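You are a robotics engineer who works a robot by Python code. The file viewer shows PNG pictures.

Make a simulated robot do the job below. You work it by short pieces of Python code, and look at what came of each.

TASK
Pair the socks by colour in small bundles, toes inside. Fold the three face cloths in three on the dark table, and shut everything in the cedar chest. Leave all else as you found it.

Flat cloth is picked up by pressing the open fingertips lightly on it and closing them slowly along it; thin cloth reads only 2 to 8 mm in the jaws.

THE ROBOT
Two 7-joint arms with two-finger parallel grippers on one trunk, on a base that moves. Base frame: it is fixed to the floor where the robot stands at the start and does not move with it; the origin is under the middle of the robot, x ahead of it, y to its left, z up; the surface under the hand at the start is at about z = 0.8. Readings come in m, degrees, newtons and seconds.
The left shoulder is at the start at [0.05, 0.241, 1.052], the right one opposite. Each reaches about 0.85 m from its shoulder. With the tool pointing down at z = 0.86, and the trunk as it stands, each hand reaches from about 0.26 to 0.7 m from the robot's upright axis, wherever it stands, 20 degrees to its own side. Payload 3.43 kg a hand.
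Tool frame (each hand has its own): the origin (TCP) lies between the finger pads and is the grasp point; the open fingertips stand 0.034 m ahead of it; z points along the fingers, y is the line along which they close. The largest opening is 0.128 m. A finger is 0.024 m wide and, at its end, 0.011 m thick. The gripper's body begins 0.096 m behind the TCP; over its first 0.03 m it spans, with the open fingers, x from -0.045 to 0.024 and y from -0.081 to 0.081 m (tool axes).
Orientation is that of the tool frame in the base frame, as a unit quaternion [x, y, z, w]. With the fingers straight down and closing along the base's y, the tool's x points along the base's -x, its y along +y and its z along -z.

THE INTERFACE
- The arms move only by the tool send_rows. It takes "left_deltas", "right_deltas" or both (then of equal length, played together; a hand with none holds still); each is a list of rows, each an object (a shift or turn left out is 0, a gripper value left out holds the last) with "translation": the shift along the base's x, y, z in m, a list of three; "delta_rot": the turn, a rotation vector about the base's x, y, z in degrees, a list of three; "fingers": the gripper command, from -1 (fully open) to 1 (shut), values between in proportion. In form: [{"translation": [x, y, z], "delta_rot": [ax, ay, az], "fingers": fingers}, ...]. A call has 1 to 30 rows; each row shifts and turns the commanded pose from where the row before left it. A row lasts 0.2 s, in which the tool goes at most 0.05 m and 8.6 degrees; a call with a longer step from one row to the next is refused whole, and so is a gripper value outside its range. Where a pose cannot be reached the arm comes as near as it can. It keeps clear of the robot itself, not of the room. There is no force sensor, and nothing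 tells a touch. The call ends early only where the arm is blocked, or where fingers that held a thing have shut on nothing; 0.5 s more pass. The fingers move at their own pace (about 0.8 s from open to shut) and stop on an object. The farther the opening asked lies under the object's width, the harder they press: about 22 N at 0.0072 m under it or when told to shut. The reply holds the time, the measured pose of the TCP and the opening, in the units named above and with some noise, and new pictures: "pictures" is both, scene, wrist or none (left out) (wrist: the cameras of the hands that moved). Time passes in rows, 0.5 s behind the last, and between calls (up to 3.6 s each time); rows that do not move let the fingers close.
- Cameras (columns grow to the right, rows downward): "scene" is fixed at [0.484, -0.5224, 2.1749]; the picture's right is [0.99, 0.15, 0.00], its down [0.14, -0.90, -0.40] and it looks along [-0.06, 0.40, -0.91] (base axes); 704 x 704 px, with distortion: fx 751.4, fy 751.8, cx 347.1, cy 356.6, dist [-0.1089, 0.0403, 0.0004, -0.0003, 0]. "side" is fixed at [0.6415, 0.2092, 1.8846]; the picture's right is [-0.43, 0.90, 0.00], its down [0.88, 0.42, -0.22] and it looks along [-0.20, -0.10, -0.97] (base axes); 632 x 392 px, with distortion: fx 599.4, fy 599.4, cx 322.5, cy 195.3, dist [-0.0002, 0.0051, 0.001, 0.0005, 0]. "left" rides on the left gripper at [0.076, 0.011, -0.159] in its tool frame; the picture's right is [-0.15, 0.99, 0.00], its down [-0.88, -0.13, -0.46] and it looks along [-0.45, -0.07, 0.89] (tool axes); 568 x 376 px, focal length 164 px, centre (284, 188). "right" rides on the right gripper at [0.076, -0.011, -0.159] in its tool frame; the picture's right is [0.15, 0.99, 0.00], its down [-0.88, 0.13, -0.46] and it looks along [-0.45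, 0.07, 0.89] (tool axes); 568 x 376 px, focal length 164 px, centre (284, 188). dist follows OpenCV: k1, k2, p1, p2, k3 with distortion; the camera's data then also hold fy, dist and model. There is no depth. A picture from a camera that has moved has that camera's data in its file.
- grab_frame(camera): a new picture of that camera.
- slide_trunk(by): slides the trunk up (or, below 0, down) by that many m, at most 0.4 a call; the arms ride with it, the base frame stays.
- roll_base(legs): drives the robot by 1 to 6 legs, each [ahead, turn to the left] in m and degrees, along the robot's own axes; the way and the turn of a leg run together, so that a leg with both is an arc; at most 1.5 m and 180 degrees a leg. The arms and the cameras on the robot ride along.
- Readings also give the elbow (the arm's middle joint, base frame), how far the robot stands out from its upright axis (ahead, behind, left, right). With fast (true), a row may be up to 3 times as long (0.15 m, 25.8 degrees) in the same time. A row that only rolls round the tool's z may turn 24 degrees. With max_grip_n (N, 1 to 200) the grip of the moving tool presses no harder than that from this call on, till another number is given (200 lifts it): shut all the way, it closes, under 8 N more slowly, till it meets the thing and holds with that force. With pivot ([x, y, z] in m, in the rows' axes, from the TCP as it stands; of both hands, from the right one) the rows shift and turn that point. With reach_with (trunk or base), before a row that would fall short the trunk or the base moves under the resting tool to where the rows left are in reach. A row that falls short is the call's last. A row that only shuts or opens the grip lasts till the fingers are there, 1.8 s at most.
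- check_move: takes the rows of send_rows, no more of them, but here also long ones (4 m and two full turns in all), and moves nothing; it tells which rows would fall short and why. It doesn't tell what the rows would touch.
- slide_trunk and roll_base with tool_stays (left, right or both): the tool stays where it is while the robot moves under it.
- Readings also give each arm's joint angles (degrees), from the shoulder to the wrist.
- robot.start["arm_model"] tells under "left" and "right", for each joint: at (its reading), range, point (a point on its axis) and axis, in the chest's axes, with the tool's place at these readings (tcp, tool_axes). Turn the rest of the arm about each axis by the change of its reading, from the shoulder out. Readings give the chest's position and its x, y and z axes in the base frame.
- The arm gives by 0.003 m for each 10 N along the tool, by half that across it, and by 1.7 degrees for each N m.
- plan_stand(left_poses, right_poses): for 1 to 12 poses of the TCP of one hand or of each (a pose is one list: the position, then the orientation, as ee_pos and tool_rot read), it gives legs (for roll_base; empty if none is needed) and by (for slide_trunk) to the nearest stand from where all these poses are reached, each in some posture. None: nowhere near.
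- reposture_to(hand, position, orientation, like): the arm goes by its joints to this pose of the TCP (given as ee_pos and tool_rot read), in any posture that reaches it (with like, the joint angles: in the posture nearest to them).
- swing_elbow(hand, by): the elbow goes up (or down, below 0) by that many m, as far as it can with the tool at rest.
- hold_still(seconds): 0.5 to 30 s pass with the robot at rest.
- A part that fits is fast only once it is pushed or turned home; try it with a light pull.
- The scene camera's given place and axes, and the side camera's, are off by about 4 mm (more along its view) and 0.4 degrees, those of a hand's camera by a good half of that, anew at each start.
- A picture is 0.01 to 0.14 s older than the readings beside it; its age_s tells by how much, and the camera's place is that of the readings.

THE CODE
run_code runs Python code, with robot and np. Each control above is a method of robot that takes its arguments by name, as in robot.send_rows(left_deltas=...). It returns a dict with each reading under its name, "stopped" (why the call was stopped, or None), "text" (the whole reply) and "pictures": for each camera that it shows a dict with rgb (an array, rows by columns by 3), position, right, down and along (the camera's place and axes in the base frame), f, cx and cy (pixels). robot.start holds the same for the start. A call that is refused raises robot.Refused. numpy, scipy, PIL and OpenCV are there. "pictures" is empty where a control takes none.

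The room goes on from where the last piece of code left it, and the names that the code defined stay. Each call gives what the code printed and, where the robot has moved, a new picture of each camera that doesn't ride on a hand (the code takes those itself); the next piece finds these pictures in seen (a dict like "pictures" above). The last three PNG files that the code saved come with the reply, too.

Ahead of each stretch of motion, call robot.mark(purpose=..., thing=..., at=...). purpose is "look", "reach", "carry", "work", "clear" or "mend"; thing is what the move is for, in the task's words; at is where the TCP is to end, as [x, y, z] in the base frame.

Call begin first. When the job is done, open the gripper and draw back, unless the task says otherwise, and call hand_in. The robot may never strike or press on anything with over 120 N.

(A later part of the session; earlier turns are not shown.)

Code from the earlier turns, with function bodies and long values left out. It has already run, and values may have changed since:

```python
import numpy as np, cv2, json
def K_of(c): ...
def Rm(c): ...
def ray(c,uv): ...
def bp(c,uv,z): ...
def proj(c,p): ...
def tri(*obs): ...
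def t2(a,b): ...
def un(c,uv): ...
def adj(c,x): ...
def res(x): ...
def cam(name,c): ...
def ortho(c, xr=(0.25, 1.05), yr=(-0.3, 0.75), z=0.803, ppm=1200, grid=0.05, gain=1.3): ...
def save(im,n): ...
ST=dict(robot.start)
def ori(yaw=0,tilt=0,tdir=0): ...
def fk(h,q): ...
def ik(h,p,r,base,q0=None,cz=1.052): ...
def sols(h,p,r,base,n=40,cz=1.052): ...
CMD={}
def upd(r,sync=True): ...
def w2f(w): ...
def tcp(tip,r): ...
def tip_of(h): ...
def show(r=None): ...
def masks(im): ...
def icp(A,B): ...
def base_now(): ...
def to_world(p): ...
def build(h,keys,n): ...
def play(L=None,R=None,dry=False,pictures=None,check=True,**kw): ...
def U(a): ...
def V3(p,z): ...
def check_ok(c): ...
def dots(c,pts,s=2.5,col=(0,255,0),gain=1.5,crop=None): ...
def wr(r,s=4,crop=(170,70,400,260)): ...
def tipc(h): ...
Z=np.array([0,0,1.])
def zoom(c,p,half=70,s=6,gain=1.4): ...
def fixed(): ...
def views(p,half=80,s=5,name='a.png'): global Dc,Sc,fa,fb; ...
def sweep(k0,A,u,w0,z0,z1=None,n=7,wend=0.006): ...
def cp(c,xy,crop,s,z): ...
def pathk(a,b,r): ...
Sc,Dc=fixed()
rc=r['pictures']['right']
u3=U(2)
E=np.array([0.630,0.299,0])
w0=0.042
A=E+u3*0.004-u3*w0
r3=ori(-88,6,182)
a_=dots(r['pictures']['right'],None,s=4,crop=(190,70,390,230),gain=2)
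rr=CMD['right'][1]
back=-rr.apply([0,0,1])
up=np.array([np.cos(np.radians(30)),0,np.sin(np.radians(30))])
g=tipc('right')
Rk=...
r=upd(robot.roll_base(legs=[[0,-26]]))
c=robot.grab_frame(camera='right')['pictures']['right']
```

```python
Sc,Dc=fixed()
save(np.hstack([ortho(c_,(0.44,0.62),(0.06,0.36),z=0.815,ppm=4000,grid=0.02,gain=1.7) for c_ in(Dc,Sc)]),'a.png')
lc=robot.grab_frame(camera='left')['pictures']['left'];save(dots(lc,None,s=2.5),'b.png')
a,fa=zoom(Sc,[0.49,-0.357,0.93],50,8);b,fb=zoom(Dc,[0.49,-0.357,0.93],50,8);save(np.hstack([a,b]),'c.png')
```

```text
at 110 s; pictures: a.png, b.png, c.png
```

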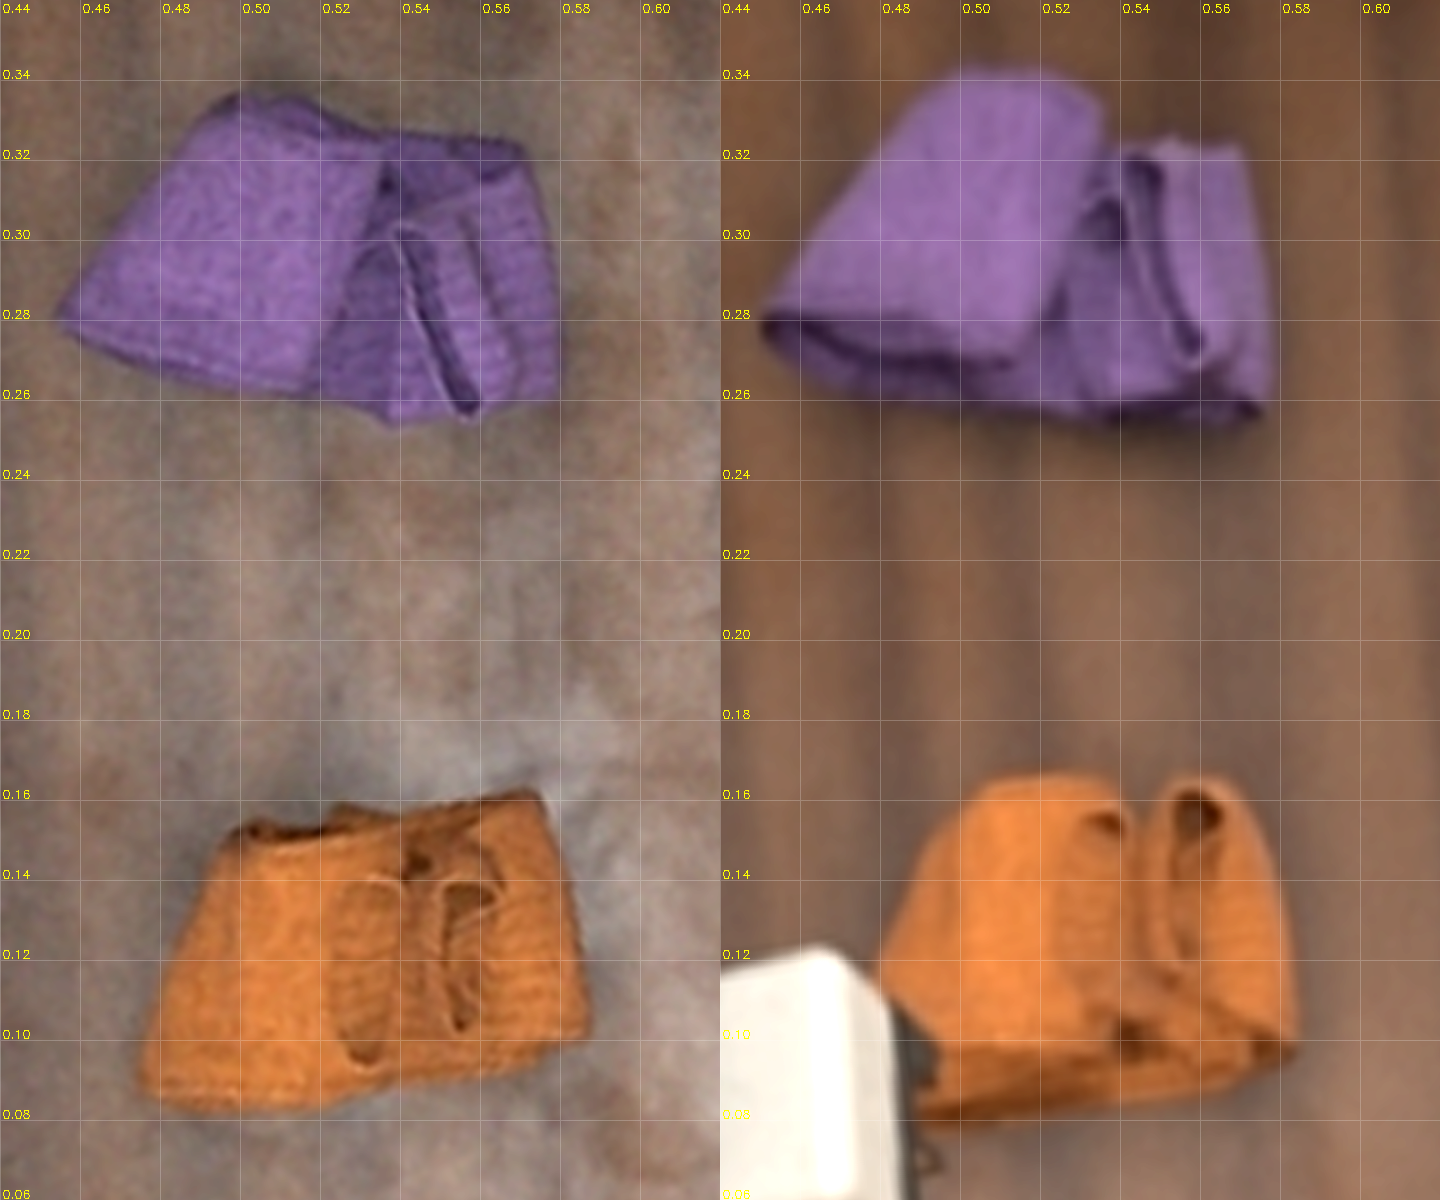

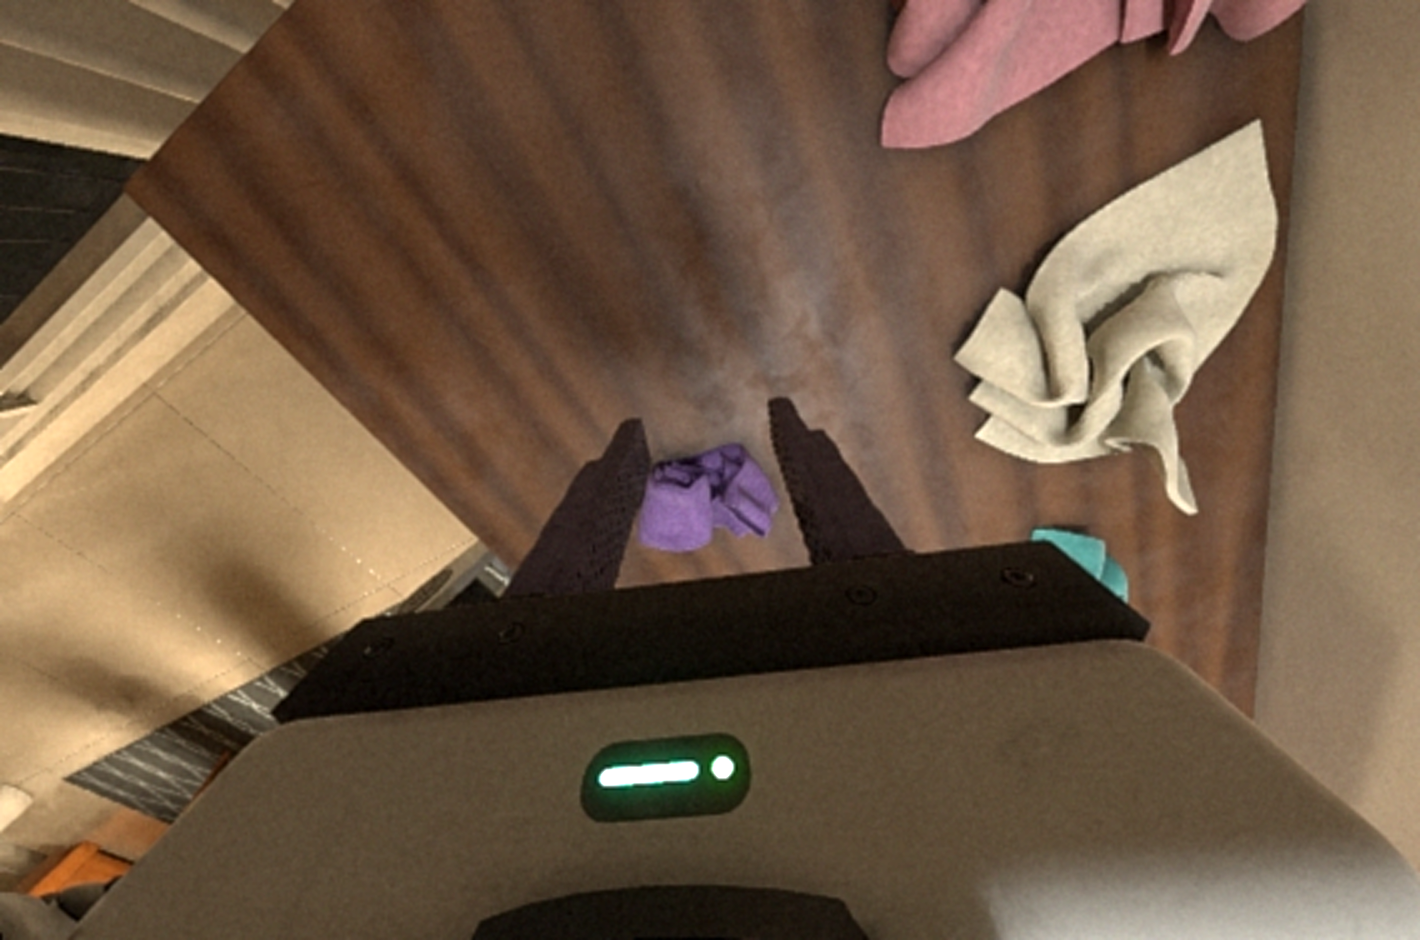

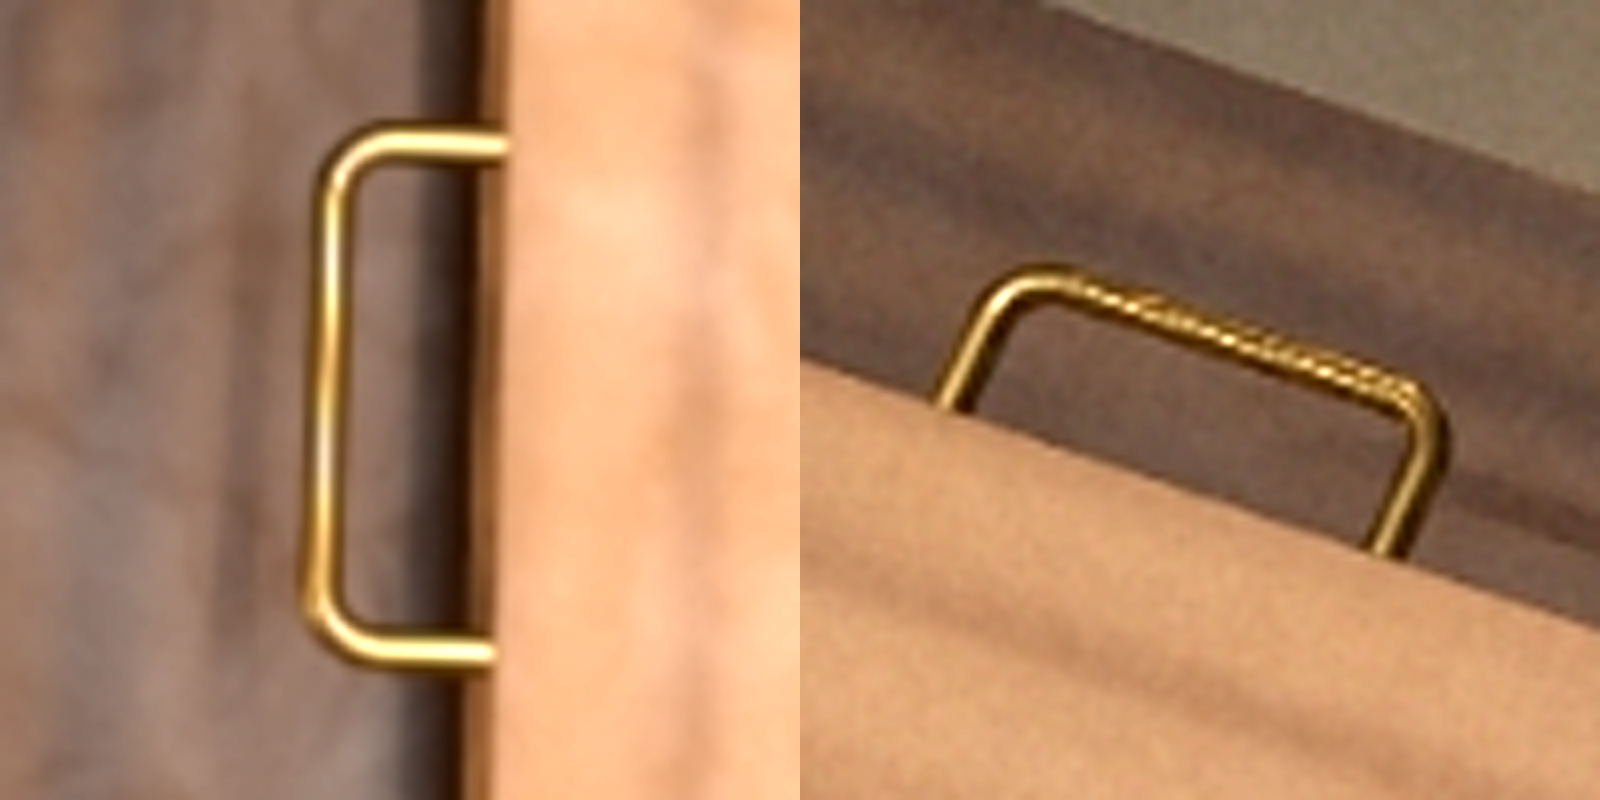

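```python
h1,e1=tri((Sc,fa(337,143)),(Dc,fb(640,400)));h2,e2=tri((Sc,fa(318,652)),(Dc,fb(218,270)));print(h1,e1,h2,e2)
rc=robot.grab_frame(camera='right')['pictures']['right']
print('lid back corner',tri((Sc,un('scene',(1115,889))),(Dc,un('side',(263,817))),(rc,un('right',(943,433)))))
print('chest bottom',bp(rc,un('right',(601,407)),0.798),bp(rc,un('right',(860,391)),0.798))
a,fa=zoom(Dc,[0.79,-0.14,0.92],50,8,1.8);b,fb=zoom(Sc,[0.79,-0.16,0.92],50,8);c_,fc=zoom(rc,[0.76,-0.1,0.92],40,10,2)
save(np.hstack([a,c_]),'a.png')
```

```text
[ 0.4684 -0.3086  0.9388] [0.0007, 0.0007] [ 0.48   -0.4084  0.9322] [0.0013, 0.0013]
lid back corner (array([ 0.7826, -0.0997,  0.9369]), [0.0007, 0.0002, 0.0005])
chest bottom [ 0.4823 -0.1353  0.798 ] [ 0.805  -0.1014  0.798 ]
at 110 s; pictures: a.png
```

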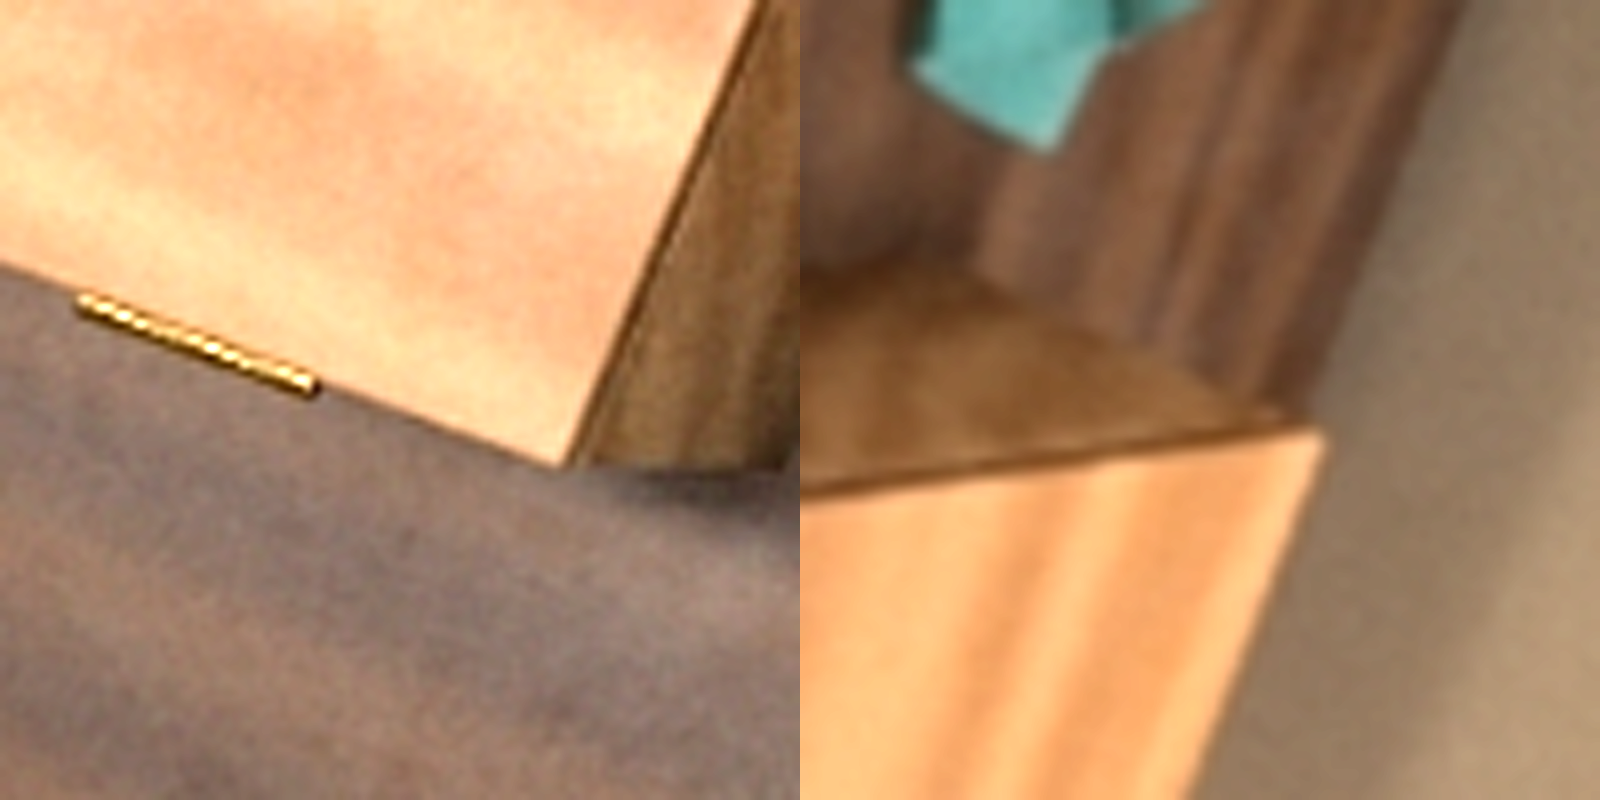

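```python
CA=6.5;ua=U(CA);ub=U(CA+90)
C0=np.array([0.484,-0.1336,0])
bar=np.array([0.4742,-0.3585,0.933])
def rH(phi): return ori(CA-90,phi,CA)
zt=rH(30).apply([0,0,1])
robot.mark(purpose='reach',thing='cedar chest, handle',at=(bar-0.018*zt).tolist())
r=play(R=[(6,np.array([0.462,-0.25,0.99]),None,None),(11,bar-zt*0.028,rH(30),0.026)],pictures='wrist');show()
rc=r['pictures']['right']
pts=[bar+ub*s_ for s_ in np.linspace(-.05,.05,6)]+[bar+ub*.05+ua*s_ for s_ in(.017,.035)]+[bar-ub*.05+ua*s_ for s_ in(.017,.035)]+[V3(C0-ub*s_,0.937) for s_ in np.linspace(0,.44,23)]
save(dots(rc,pts,s=5,crop=(150,50,420,240)),'a.png')
```

```text
left tip [0.5695 0.3872 0.9195] w 0.0598 err mm [ 0.3 -0.5  0.2] q [ 112.   51.  -96.   88.  104. -101.  -74.] elb [0.309, 0.526, 1.128]
right tip [ 0.4607 -0.3611  0.9575] w 0.0265 err mm [ 0.3 -1.   0.2] q [136. 112. -87. 137. -81. 106. -65.] elb [0.15, -0.502, 0.982]
t 112.8 stopped None base [0.1175, 0.0307, 6.2] chest [0.114, 0.0324, 1.0529]
at 113 s; pictures: scene, side, a.png
```

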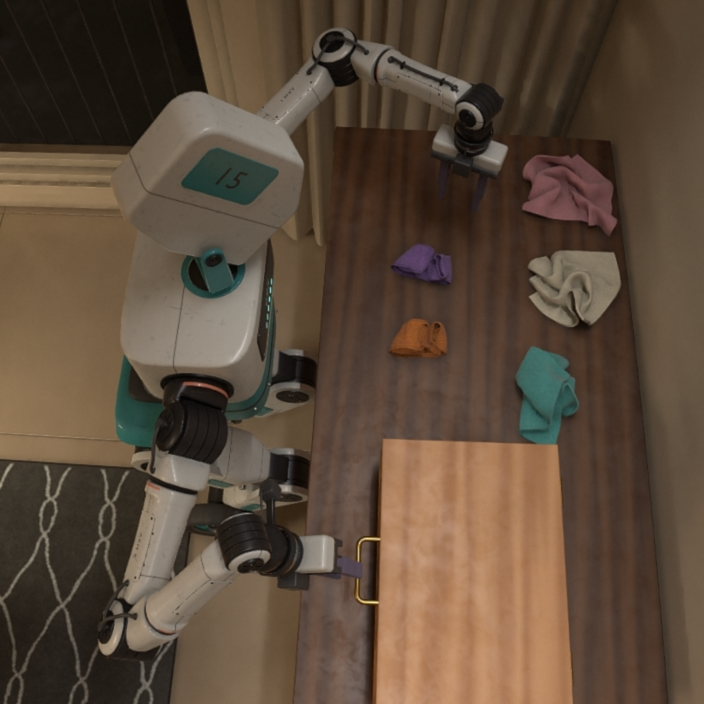

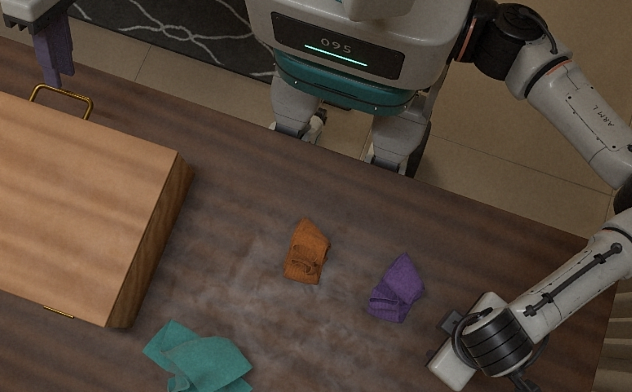

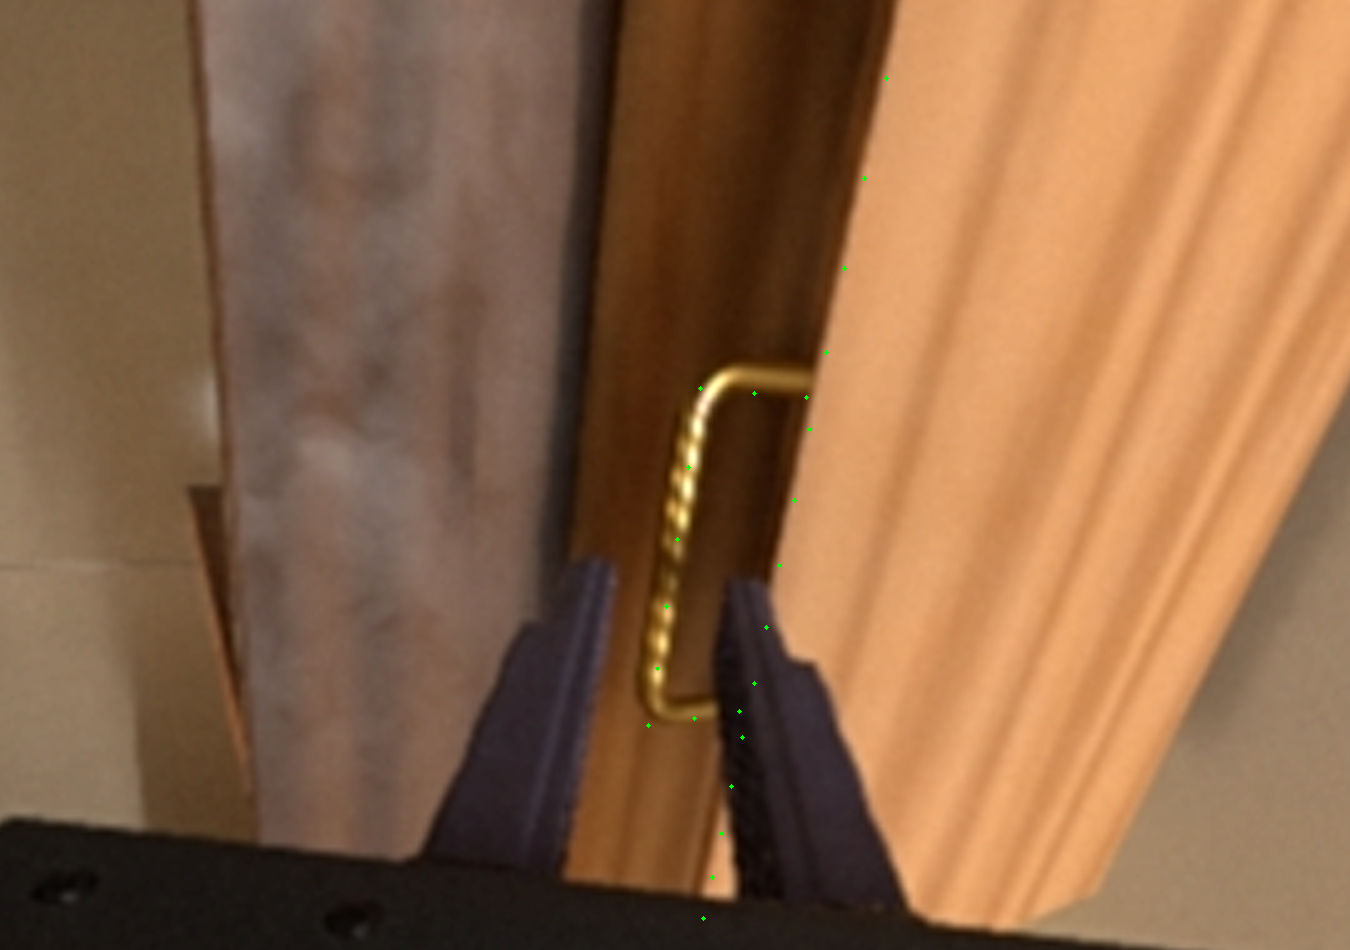

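```python
HG=V3(bar+ua*0.338,0.927);RB=np.linalg.norm(bar-HG);TH0=np.degrees(np.arctan2(bar[2]-HG[2],0.338))
def barat(th): 
    a=np.radians(th+TH0);return HG+RB*(-ua*np.cos(a)+Z*np.sin(a))
def phi_of(th): return 30+42*th/95
def lidkey(k,th,w=0):
    rr=rH(phi_of(th));return (k,barat(th)+0.017*rr.apply([0,0,1]),rr,w)
def arc(k0,a,b,n):
    s_=np.linspace(0,1,n+1)[1:];s_=0.55*(1-np.cos(np.pi*s_))/2+0.45*s_
    return [lidkey(k0+1+i,a+(b-a)*v) for i,v in enumerate(s_)]
play(R=[lidkey(4,0,0.026)]+arc(4,0,110,24),dry=True)
r=play(R=[lidkey(4,0,0.026),(7,None,None,0.0),(8,None,None,0.0)],pictures='wrist');show()
save(dots(r['pictures']['right'],None,s=4,crop=(150,50,420,240)),'a.png')
```

```text
right max step 0.035 2.7
every row is in reach
left tip [0.5697 0.3874 0.9191] w 0.0598 err mm [ 0.5 -0.3 -0.2] q [ 112.   51.  -96.   88.  104. -101.  -74.] elb [0.309, 0.526, 1.128]
right tip [ 0.4847 -0.3576  0.9188] w 0.0088 err mm [1.7 0.1 0.4] q [127. 114. -92. 139. -88.  95. -66.] elb [0.132, -0.5, 0.985]
t 115.4 stopped None base [0.1175, 0.0307, 6.2] chest [0.1143, 0.0325, 1.0526]
at 115 s; pictures: scene, side, a.png
```

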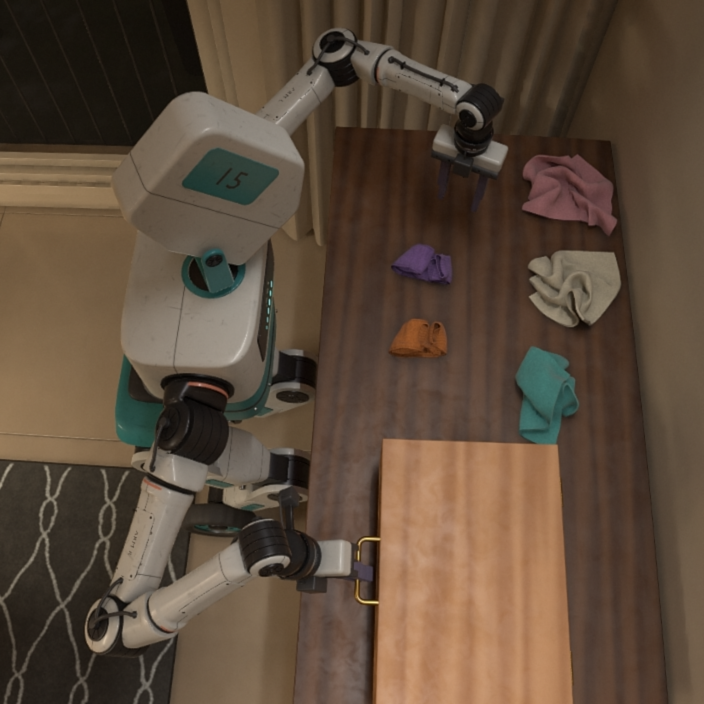

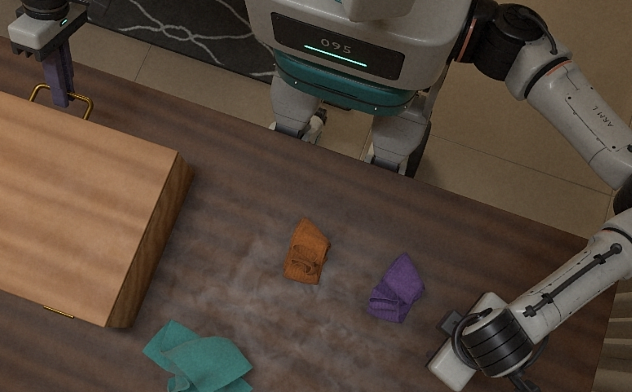

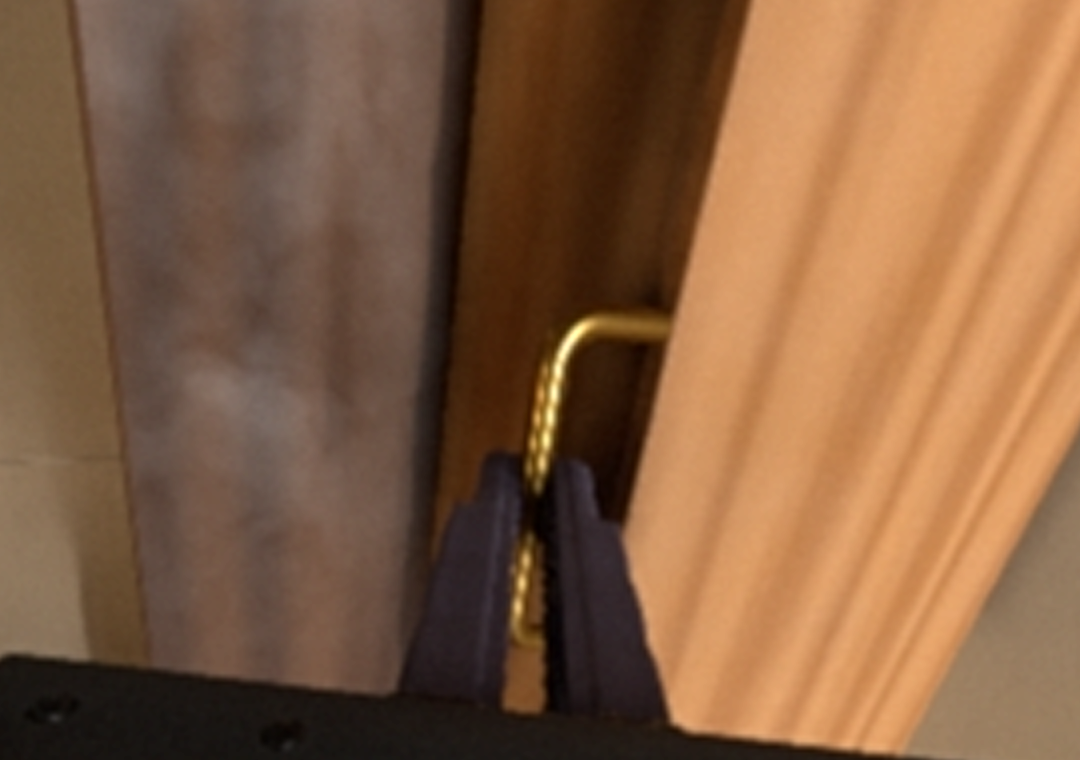

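```python
bar=bar+ua*0.0015;RB=np.linalg.norm(bar-HG)
robot.mark(purpose='work',thing='cedar chest, lid opened',at=barat(100).tolist())
r=play(R=arc(0,0,88,20),pictures='wrist');show()
save(dots(r['pictures']['right'],None,s=2.5),'a.png')
```

```text
left tip [0.5695 0.3868 0.9196] w 0.0598 err mm [ 0.3 -0.9  0.3] q [ 112.   51.  -96.   88.  104. -101.  -74.] elb [0.309, 0.526, 1.128]
right tip [ 0.8206 -0.3207  1.2577] w 0.0088 err mm [ 0.5 -1.4  0.3] q [ 124.   58.  -81.   75. -103.   65.  -71.] elb [0.363, -0.438, 1.156]
t 119.9 stopped None base [0.1175, 0.0306, 6.2] chest [0.114, 0.032, 1.0526]
at 120 s; pictures: scene, side, a.png
```

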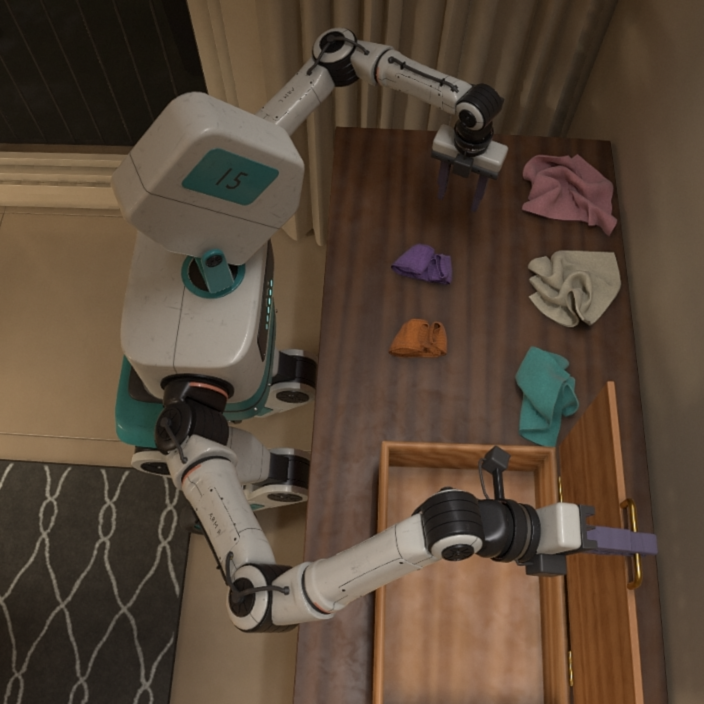

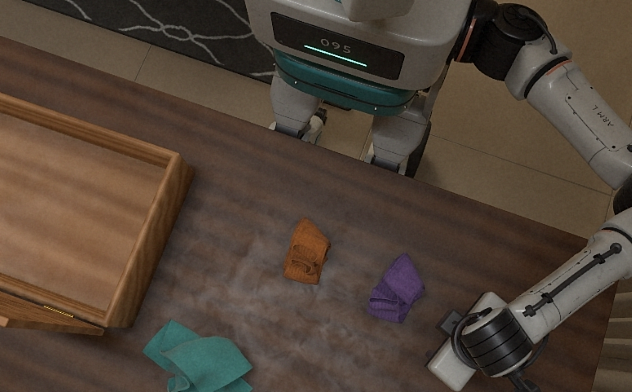

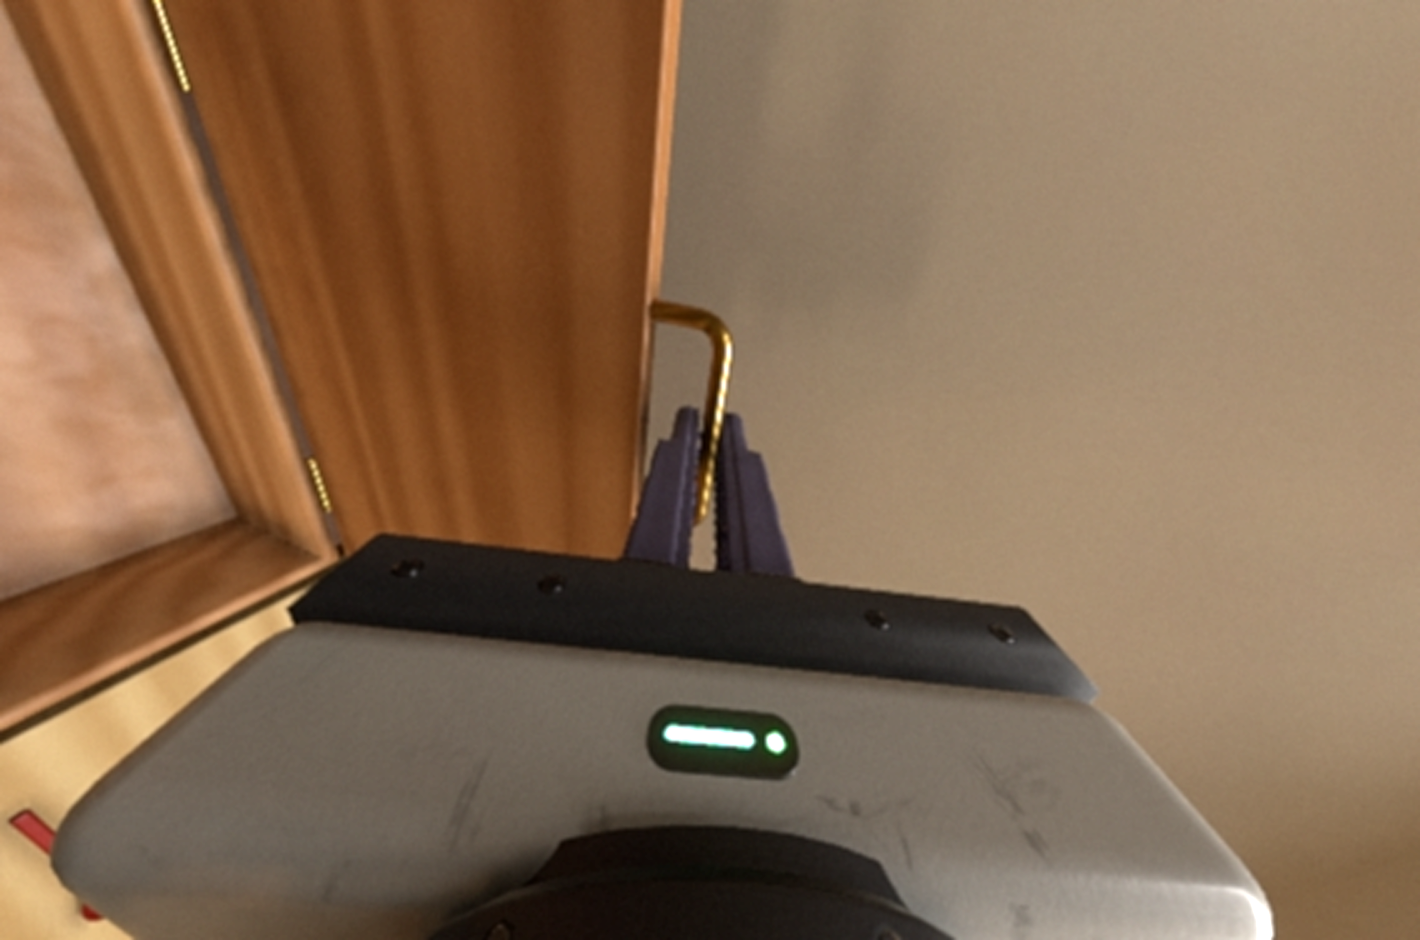

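```python
def lid_angle():
    Sc,Dc=fixed();return Sc
for a_,b_ in((88,95),(95,100)):
    r=play(R=arc(0,a_,b_,3),pictures='wrist');show()
    e=(np.array(ST['right_ee_pos'])-CMD['right'][0])@ua
    if e<-0.0015: break
Sc,Dc=fixed()
def lidpts(th):
    a=np.radians(th);o=-ua*np.cos(a)+Z*np.sin(a);return [HG+o*s_+ub*0.224 for s_ in np.linspace(0,.303,8)]
save(np.hstack([dots(Sc,lidpts(90)+lidpts(100)+lidpts(110),s=3,crop=(480,330,704,650))]),'a.png')
save(dots(r['pictures']['right'],None,s=4,crop=(150,50,420,240)),'b.png')
```

```text
left tip [0.5694 0.3871 0.9195] w 0.0598 err mm [ 0.2 -0.6  0.2] q [ 112.   51.  -96.   88.  104. -101.  -74.] elb [0.309, 0.526, 1.128]
right tip [ 0.8616 -0.3162  1.2568] w 0.0088 err mm [ 0.4 -1.6  0.2] q [ 120.   54.  -81.   69. -104.   58.  -73.] elb [0.382, -0.423, 1.155]
t 120.8 stopped None base [0.1175, 0.0307, 6.2] chest [0.114, 0.0322, 1.0526]
left tip [0.5688 0.3868 0.9201] w 0.0598 err mm [-0.4 -0.9  0.8] q [ 112.   51.  -96.   88.  104. -101.  -74.] elb [0.309, 0.526, 1.128]
right tip [ 0.8873 -0.313   1.2547] w 0.0088 err mm [-2.9 -1.8  1.9] q [ 118.   51.  -81.   64. -105.   53.  -74.] elb [0.395, -0.412, 1.153]
t 121.8 stopped None base [0.1175, 0.0306, 6.2] chest [0.1133, 0.032, 1.0526]
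at 122 s; pictures: scene, side, a.png, b.png
```

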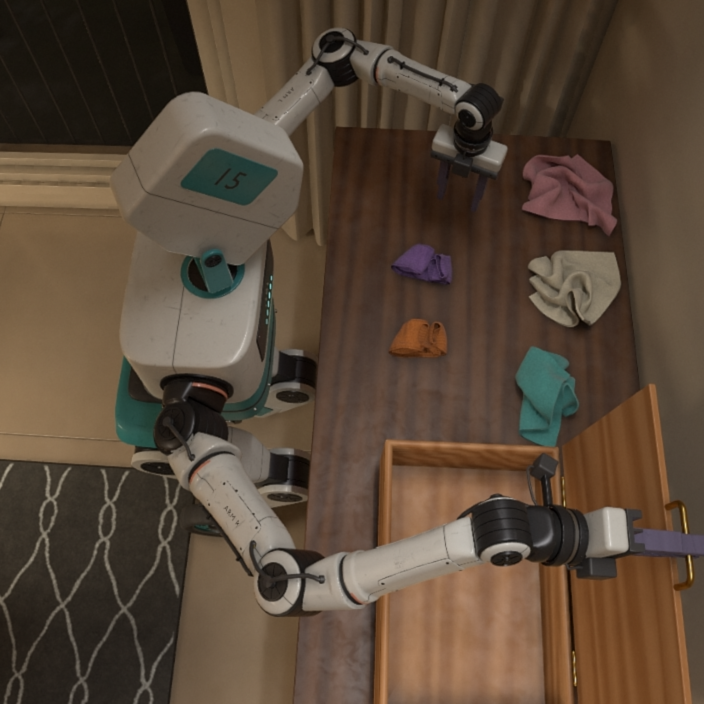

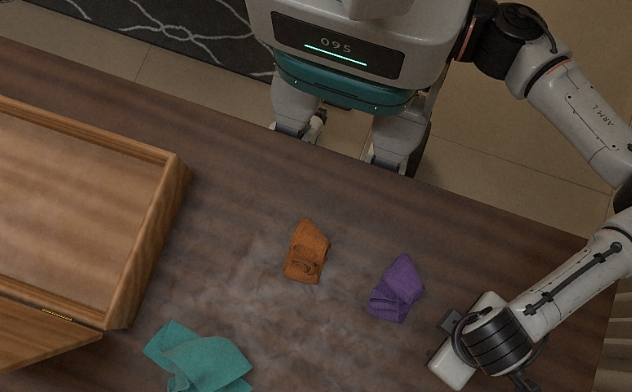

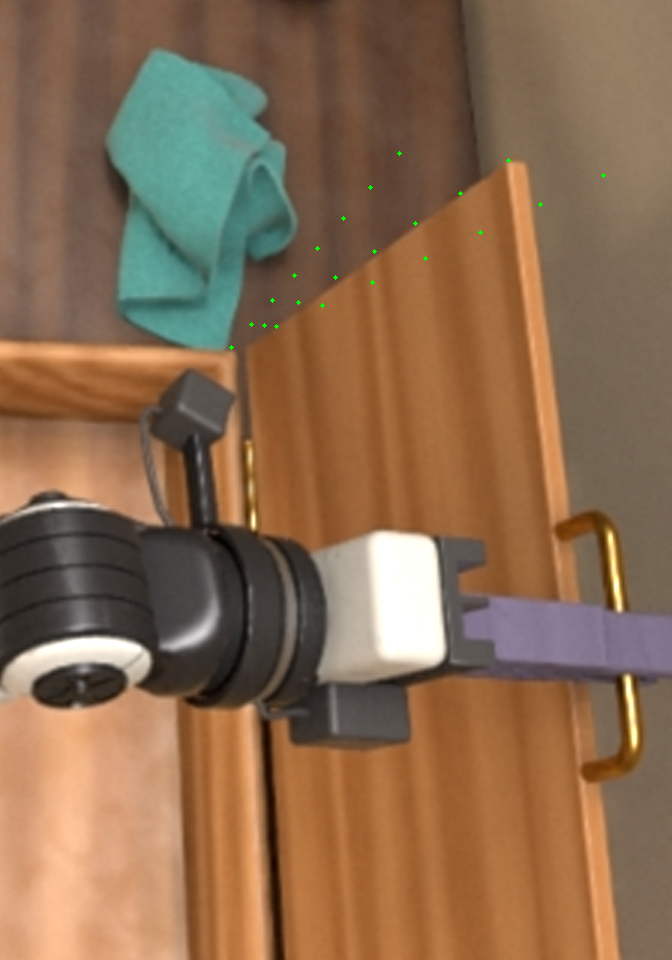

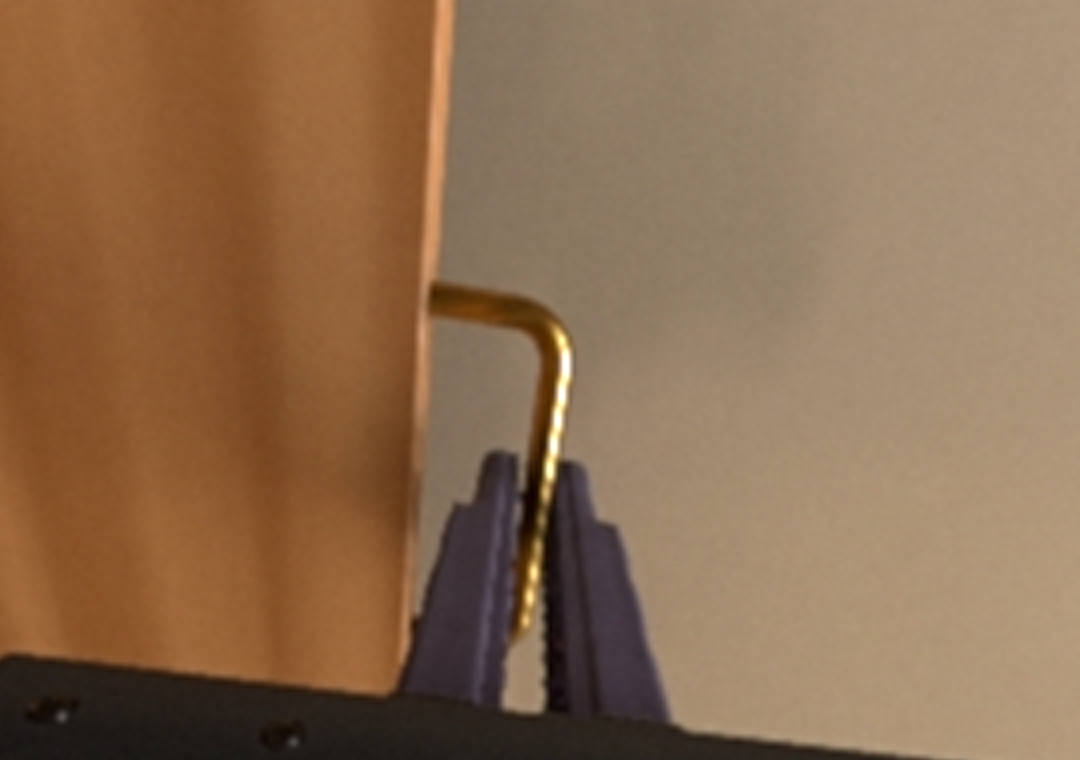

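```python
robot.mark(purpose='mend',thing='cedar chest, set flat again',at=barat(95).tolist())
r=play(R=arc(0,100,95.2,5),pictures='wrist');show()
Sc,Dc=fixed()
rim=[V3(C0-ub*s_,0.926) for s_ in np.linspace(0,.44,12)]+[V3(C0+ua*s_,0.926) for s_ in np.linspace(0,.3,8)]+[V3(C0+ua*s_,0.798) for s_ in np.linspace(0,.3,8)]
save(dots(Sc,rim,s=3,crop=(350,380,704,704)),'a.png');save(dots(Dc,rim,s=4,crop=(0,80,240,392)),'b.png')
```

```text
left tip [0.5695 0.387  0.9196] w 0.0598 err mm [ 0.3 -0.7  0.3] q [ 112.   51.  -96.   88.  104. -101.  -74.] elb [0.309, 0.526, 1.128]
right tip [ 0.8629 -0.3157  1.2567] w 0.0088 err mm [ 0.5 -1.4  0.2] q [ 121.   54.  -83.   69. -104.   57.  -73.] elb [0.381, -0.423, 1.157]
t 123.2 stopped None base [0.1176, 0.0307, 6.2] chest [0.114, 0.0321, 1.0527]
at 123 s; pictures: scene, side, a.png, b.png
```

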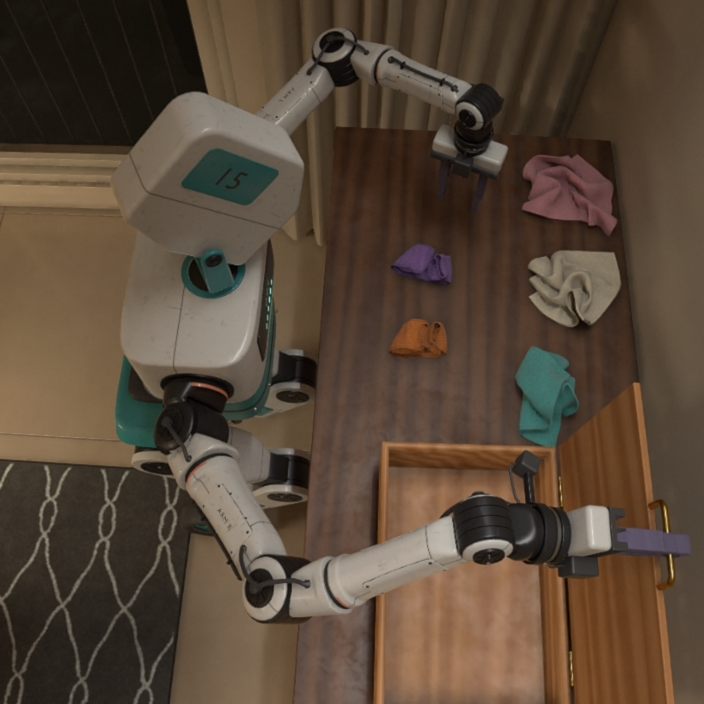

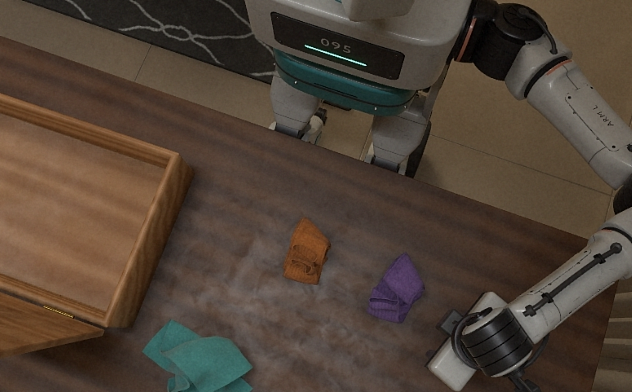

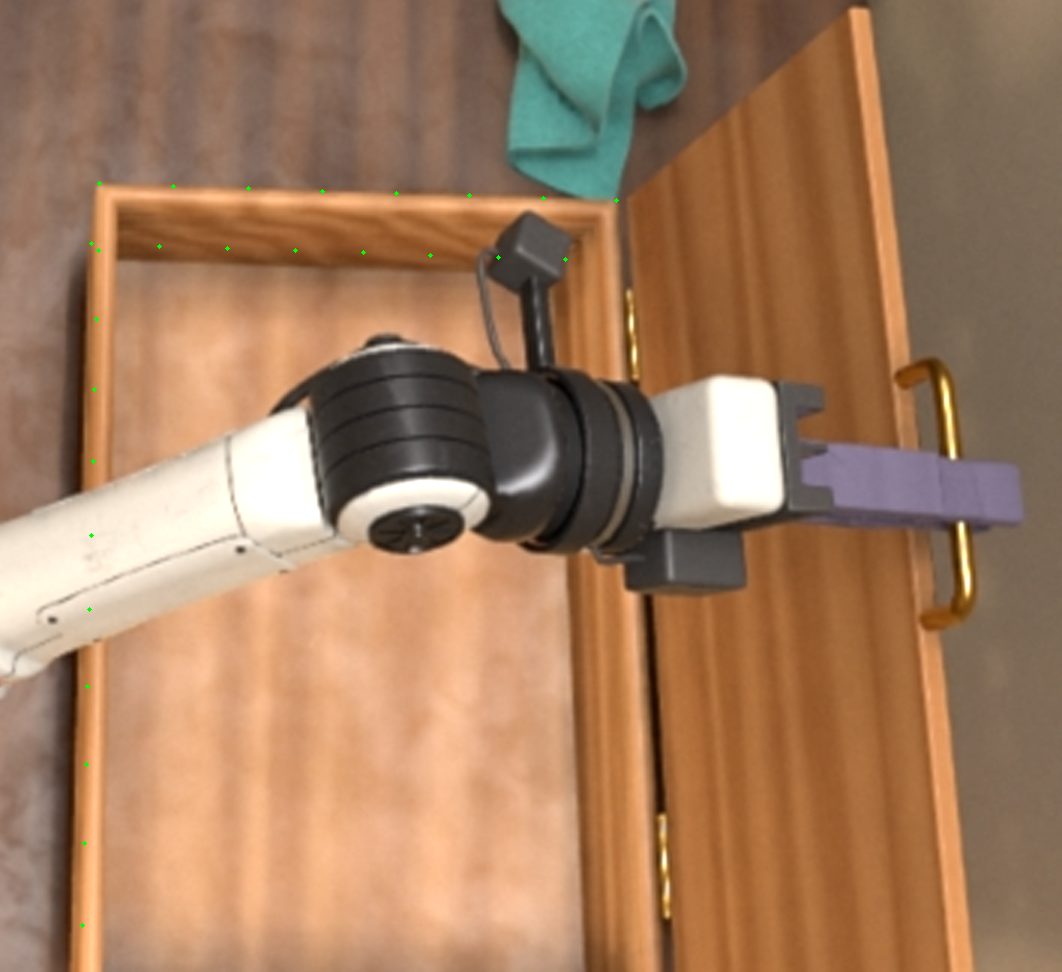

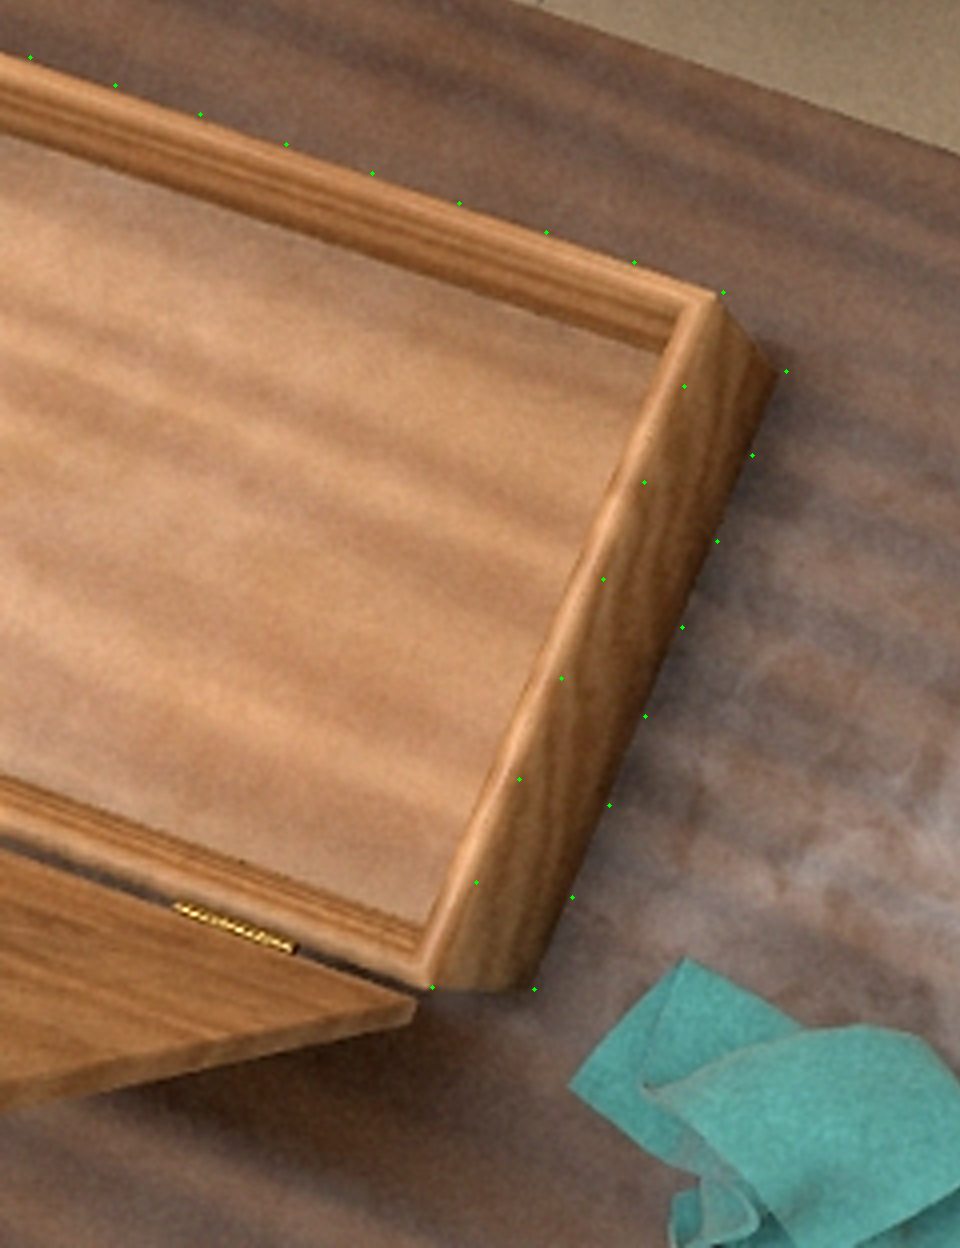

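```python
robot.mark(purpose='clear',thing='cedar chest, handle',at=[0.76,-0.32,1.29])
g=tipc('right');rr=CMD['right'][1];back=-rr.apply([0,0,1])
r=play(R=[(2,g,None,0.024),(3,g,None,0.024),(5,g+back*0.015,None,0.024)],pictures='wrist');show()
save(dots(r['pictures']['right'],None,s=4,crop=(150,50,420,240)),'b.png')
```

```text
left tip [0.5695 0.3873 0.9194] w 0.0598 err mm [ 0.3 -0.4  0.1] q [ 112.   51.  -96.   88.  104. -101.  -74.] elb [0.309, 0.526, 1.128]
right tip [ 0.848  -0.3166  1.2606] w 0.0238 err mm [-0.2 -0.6 -0.4] q [ 122.   56.  -82.   72. -104.   59.  -72.] elb [0.373, -0.4301, 1.156]
t 125.2 stopped None base [0.1175, 0.0307, 6.2] chest [0.1141, 0.0324, 1.0527]
at 125 s; pictures: scene, side, b.png
```

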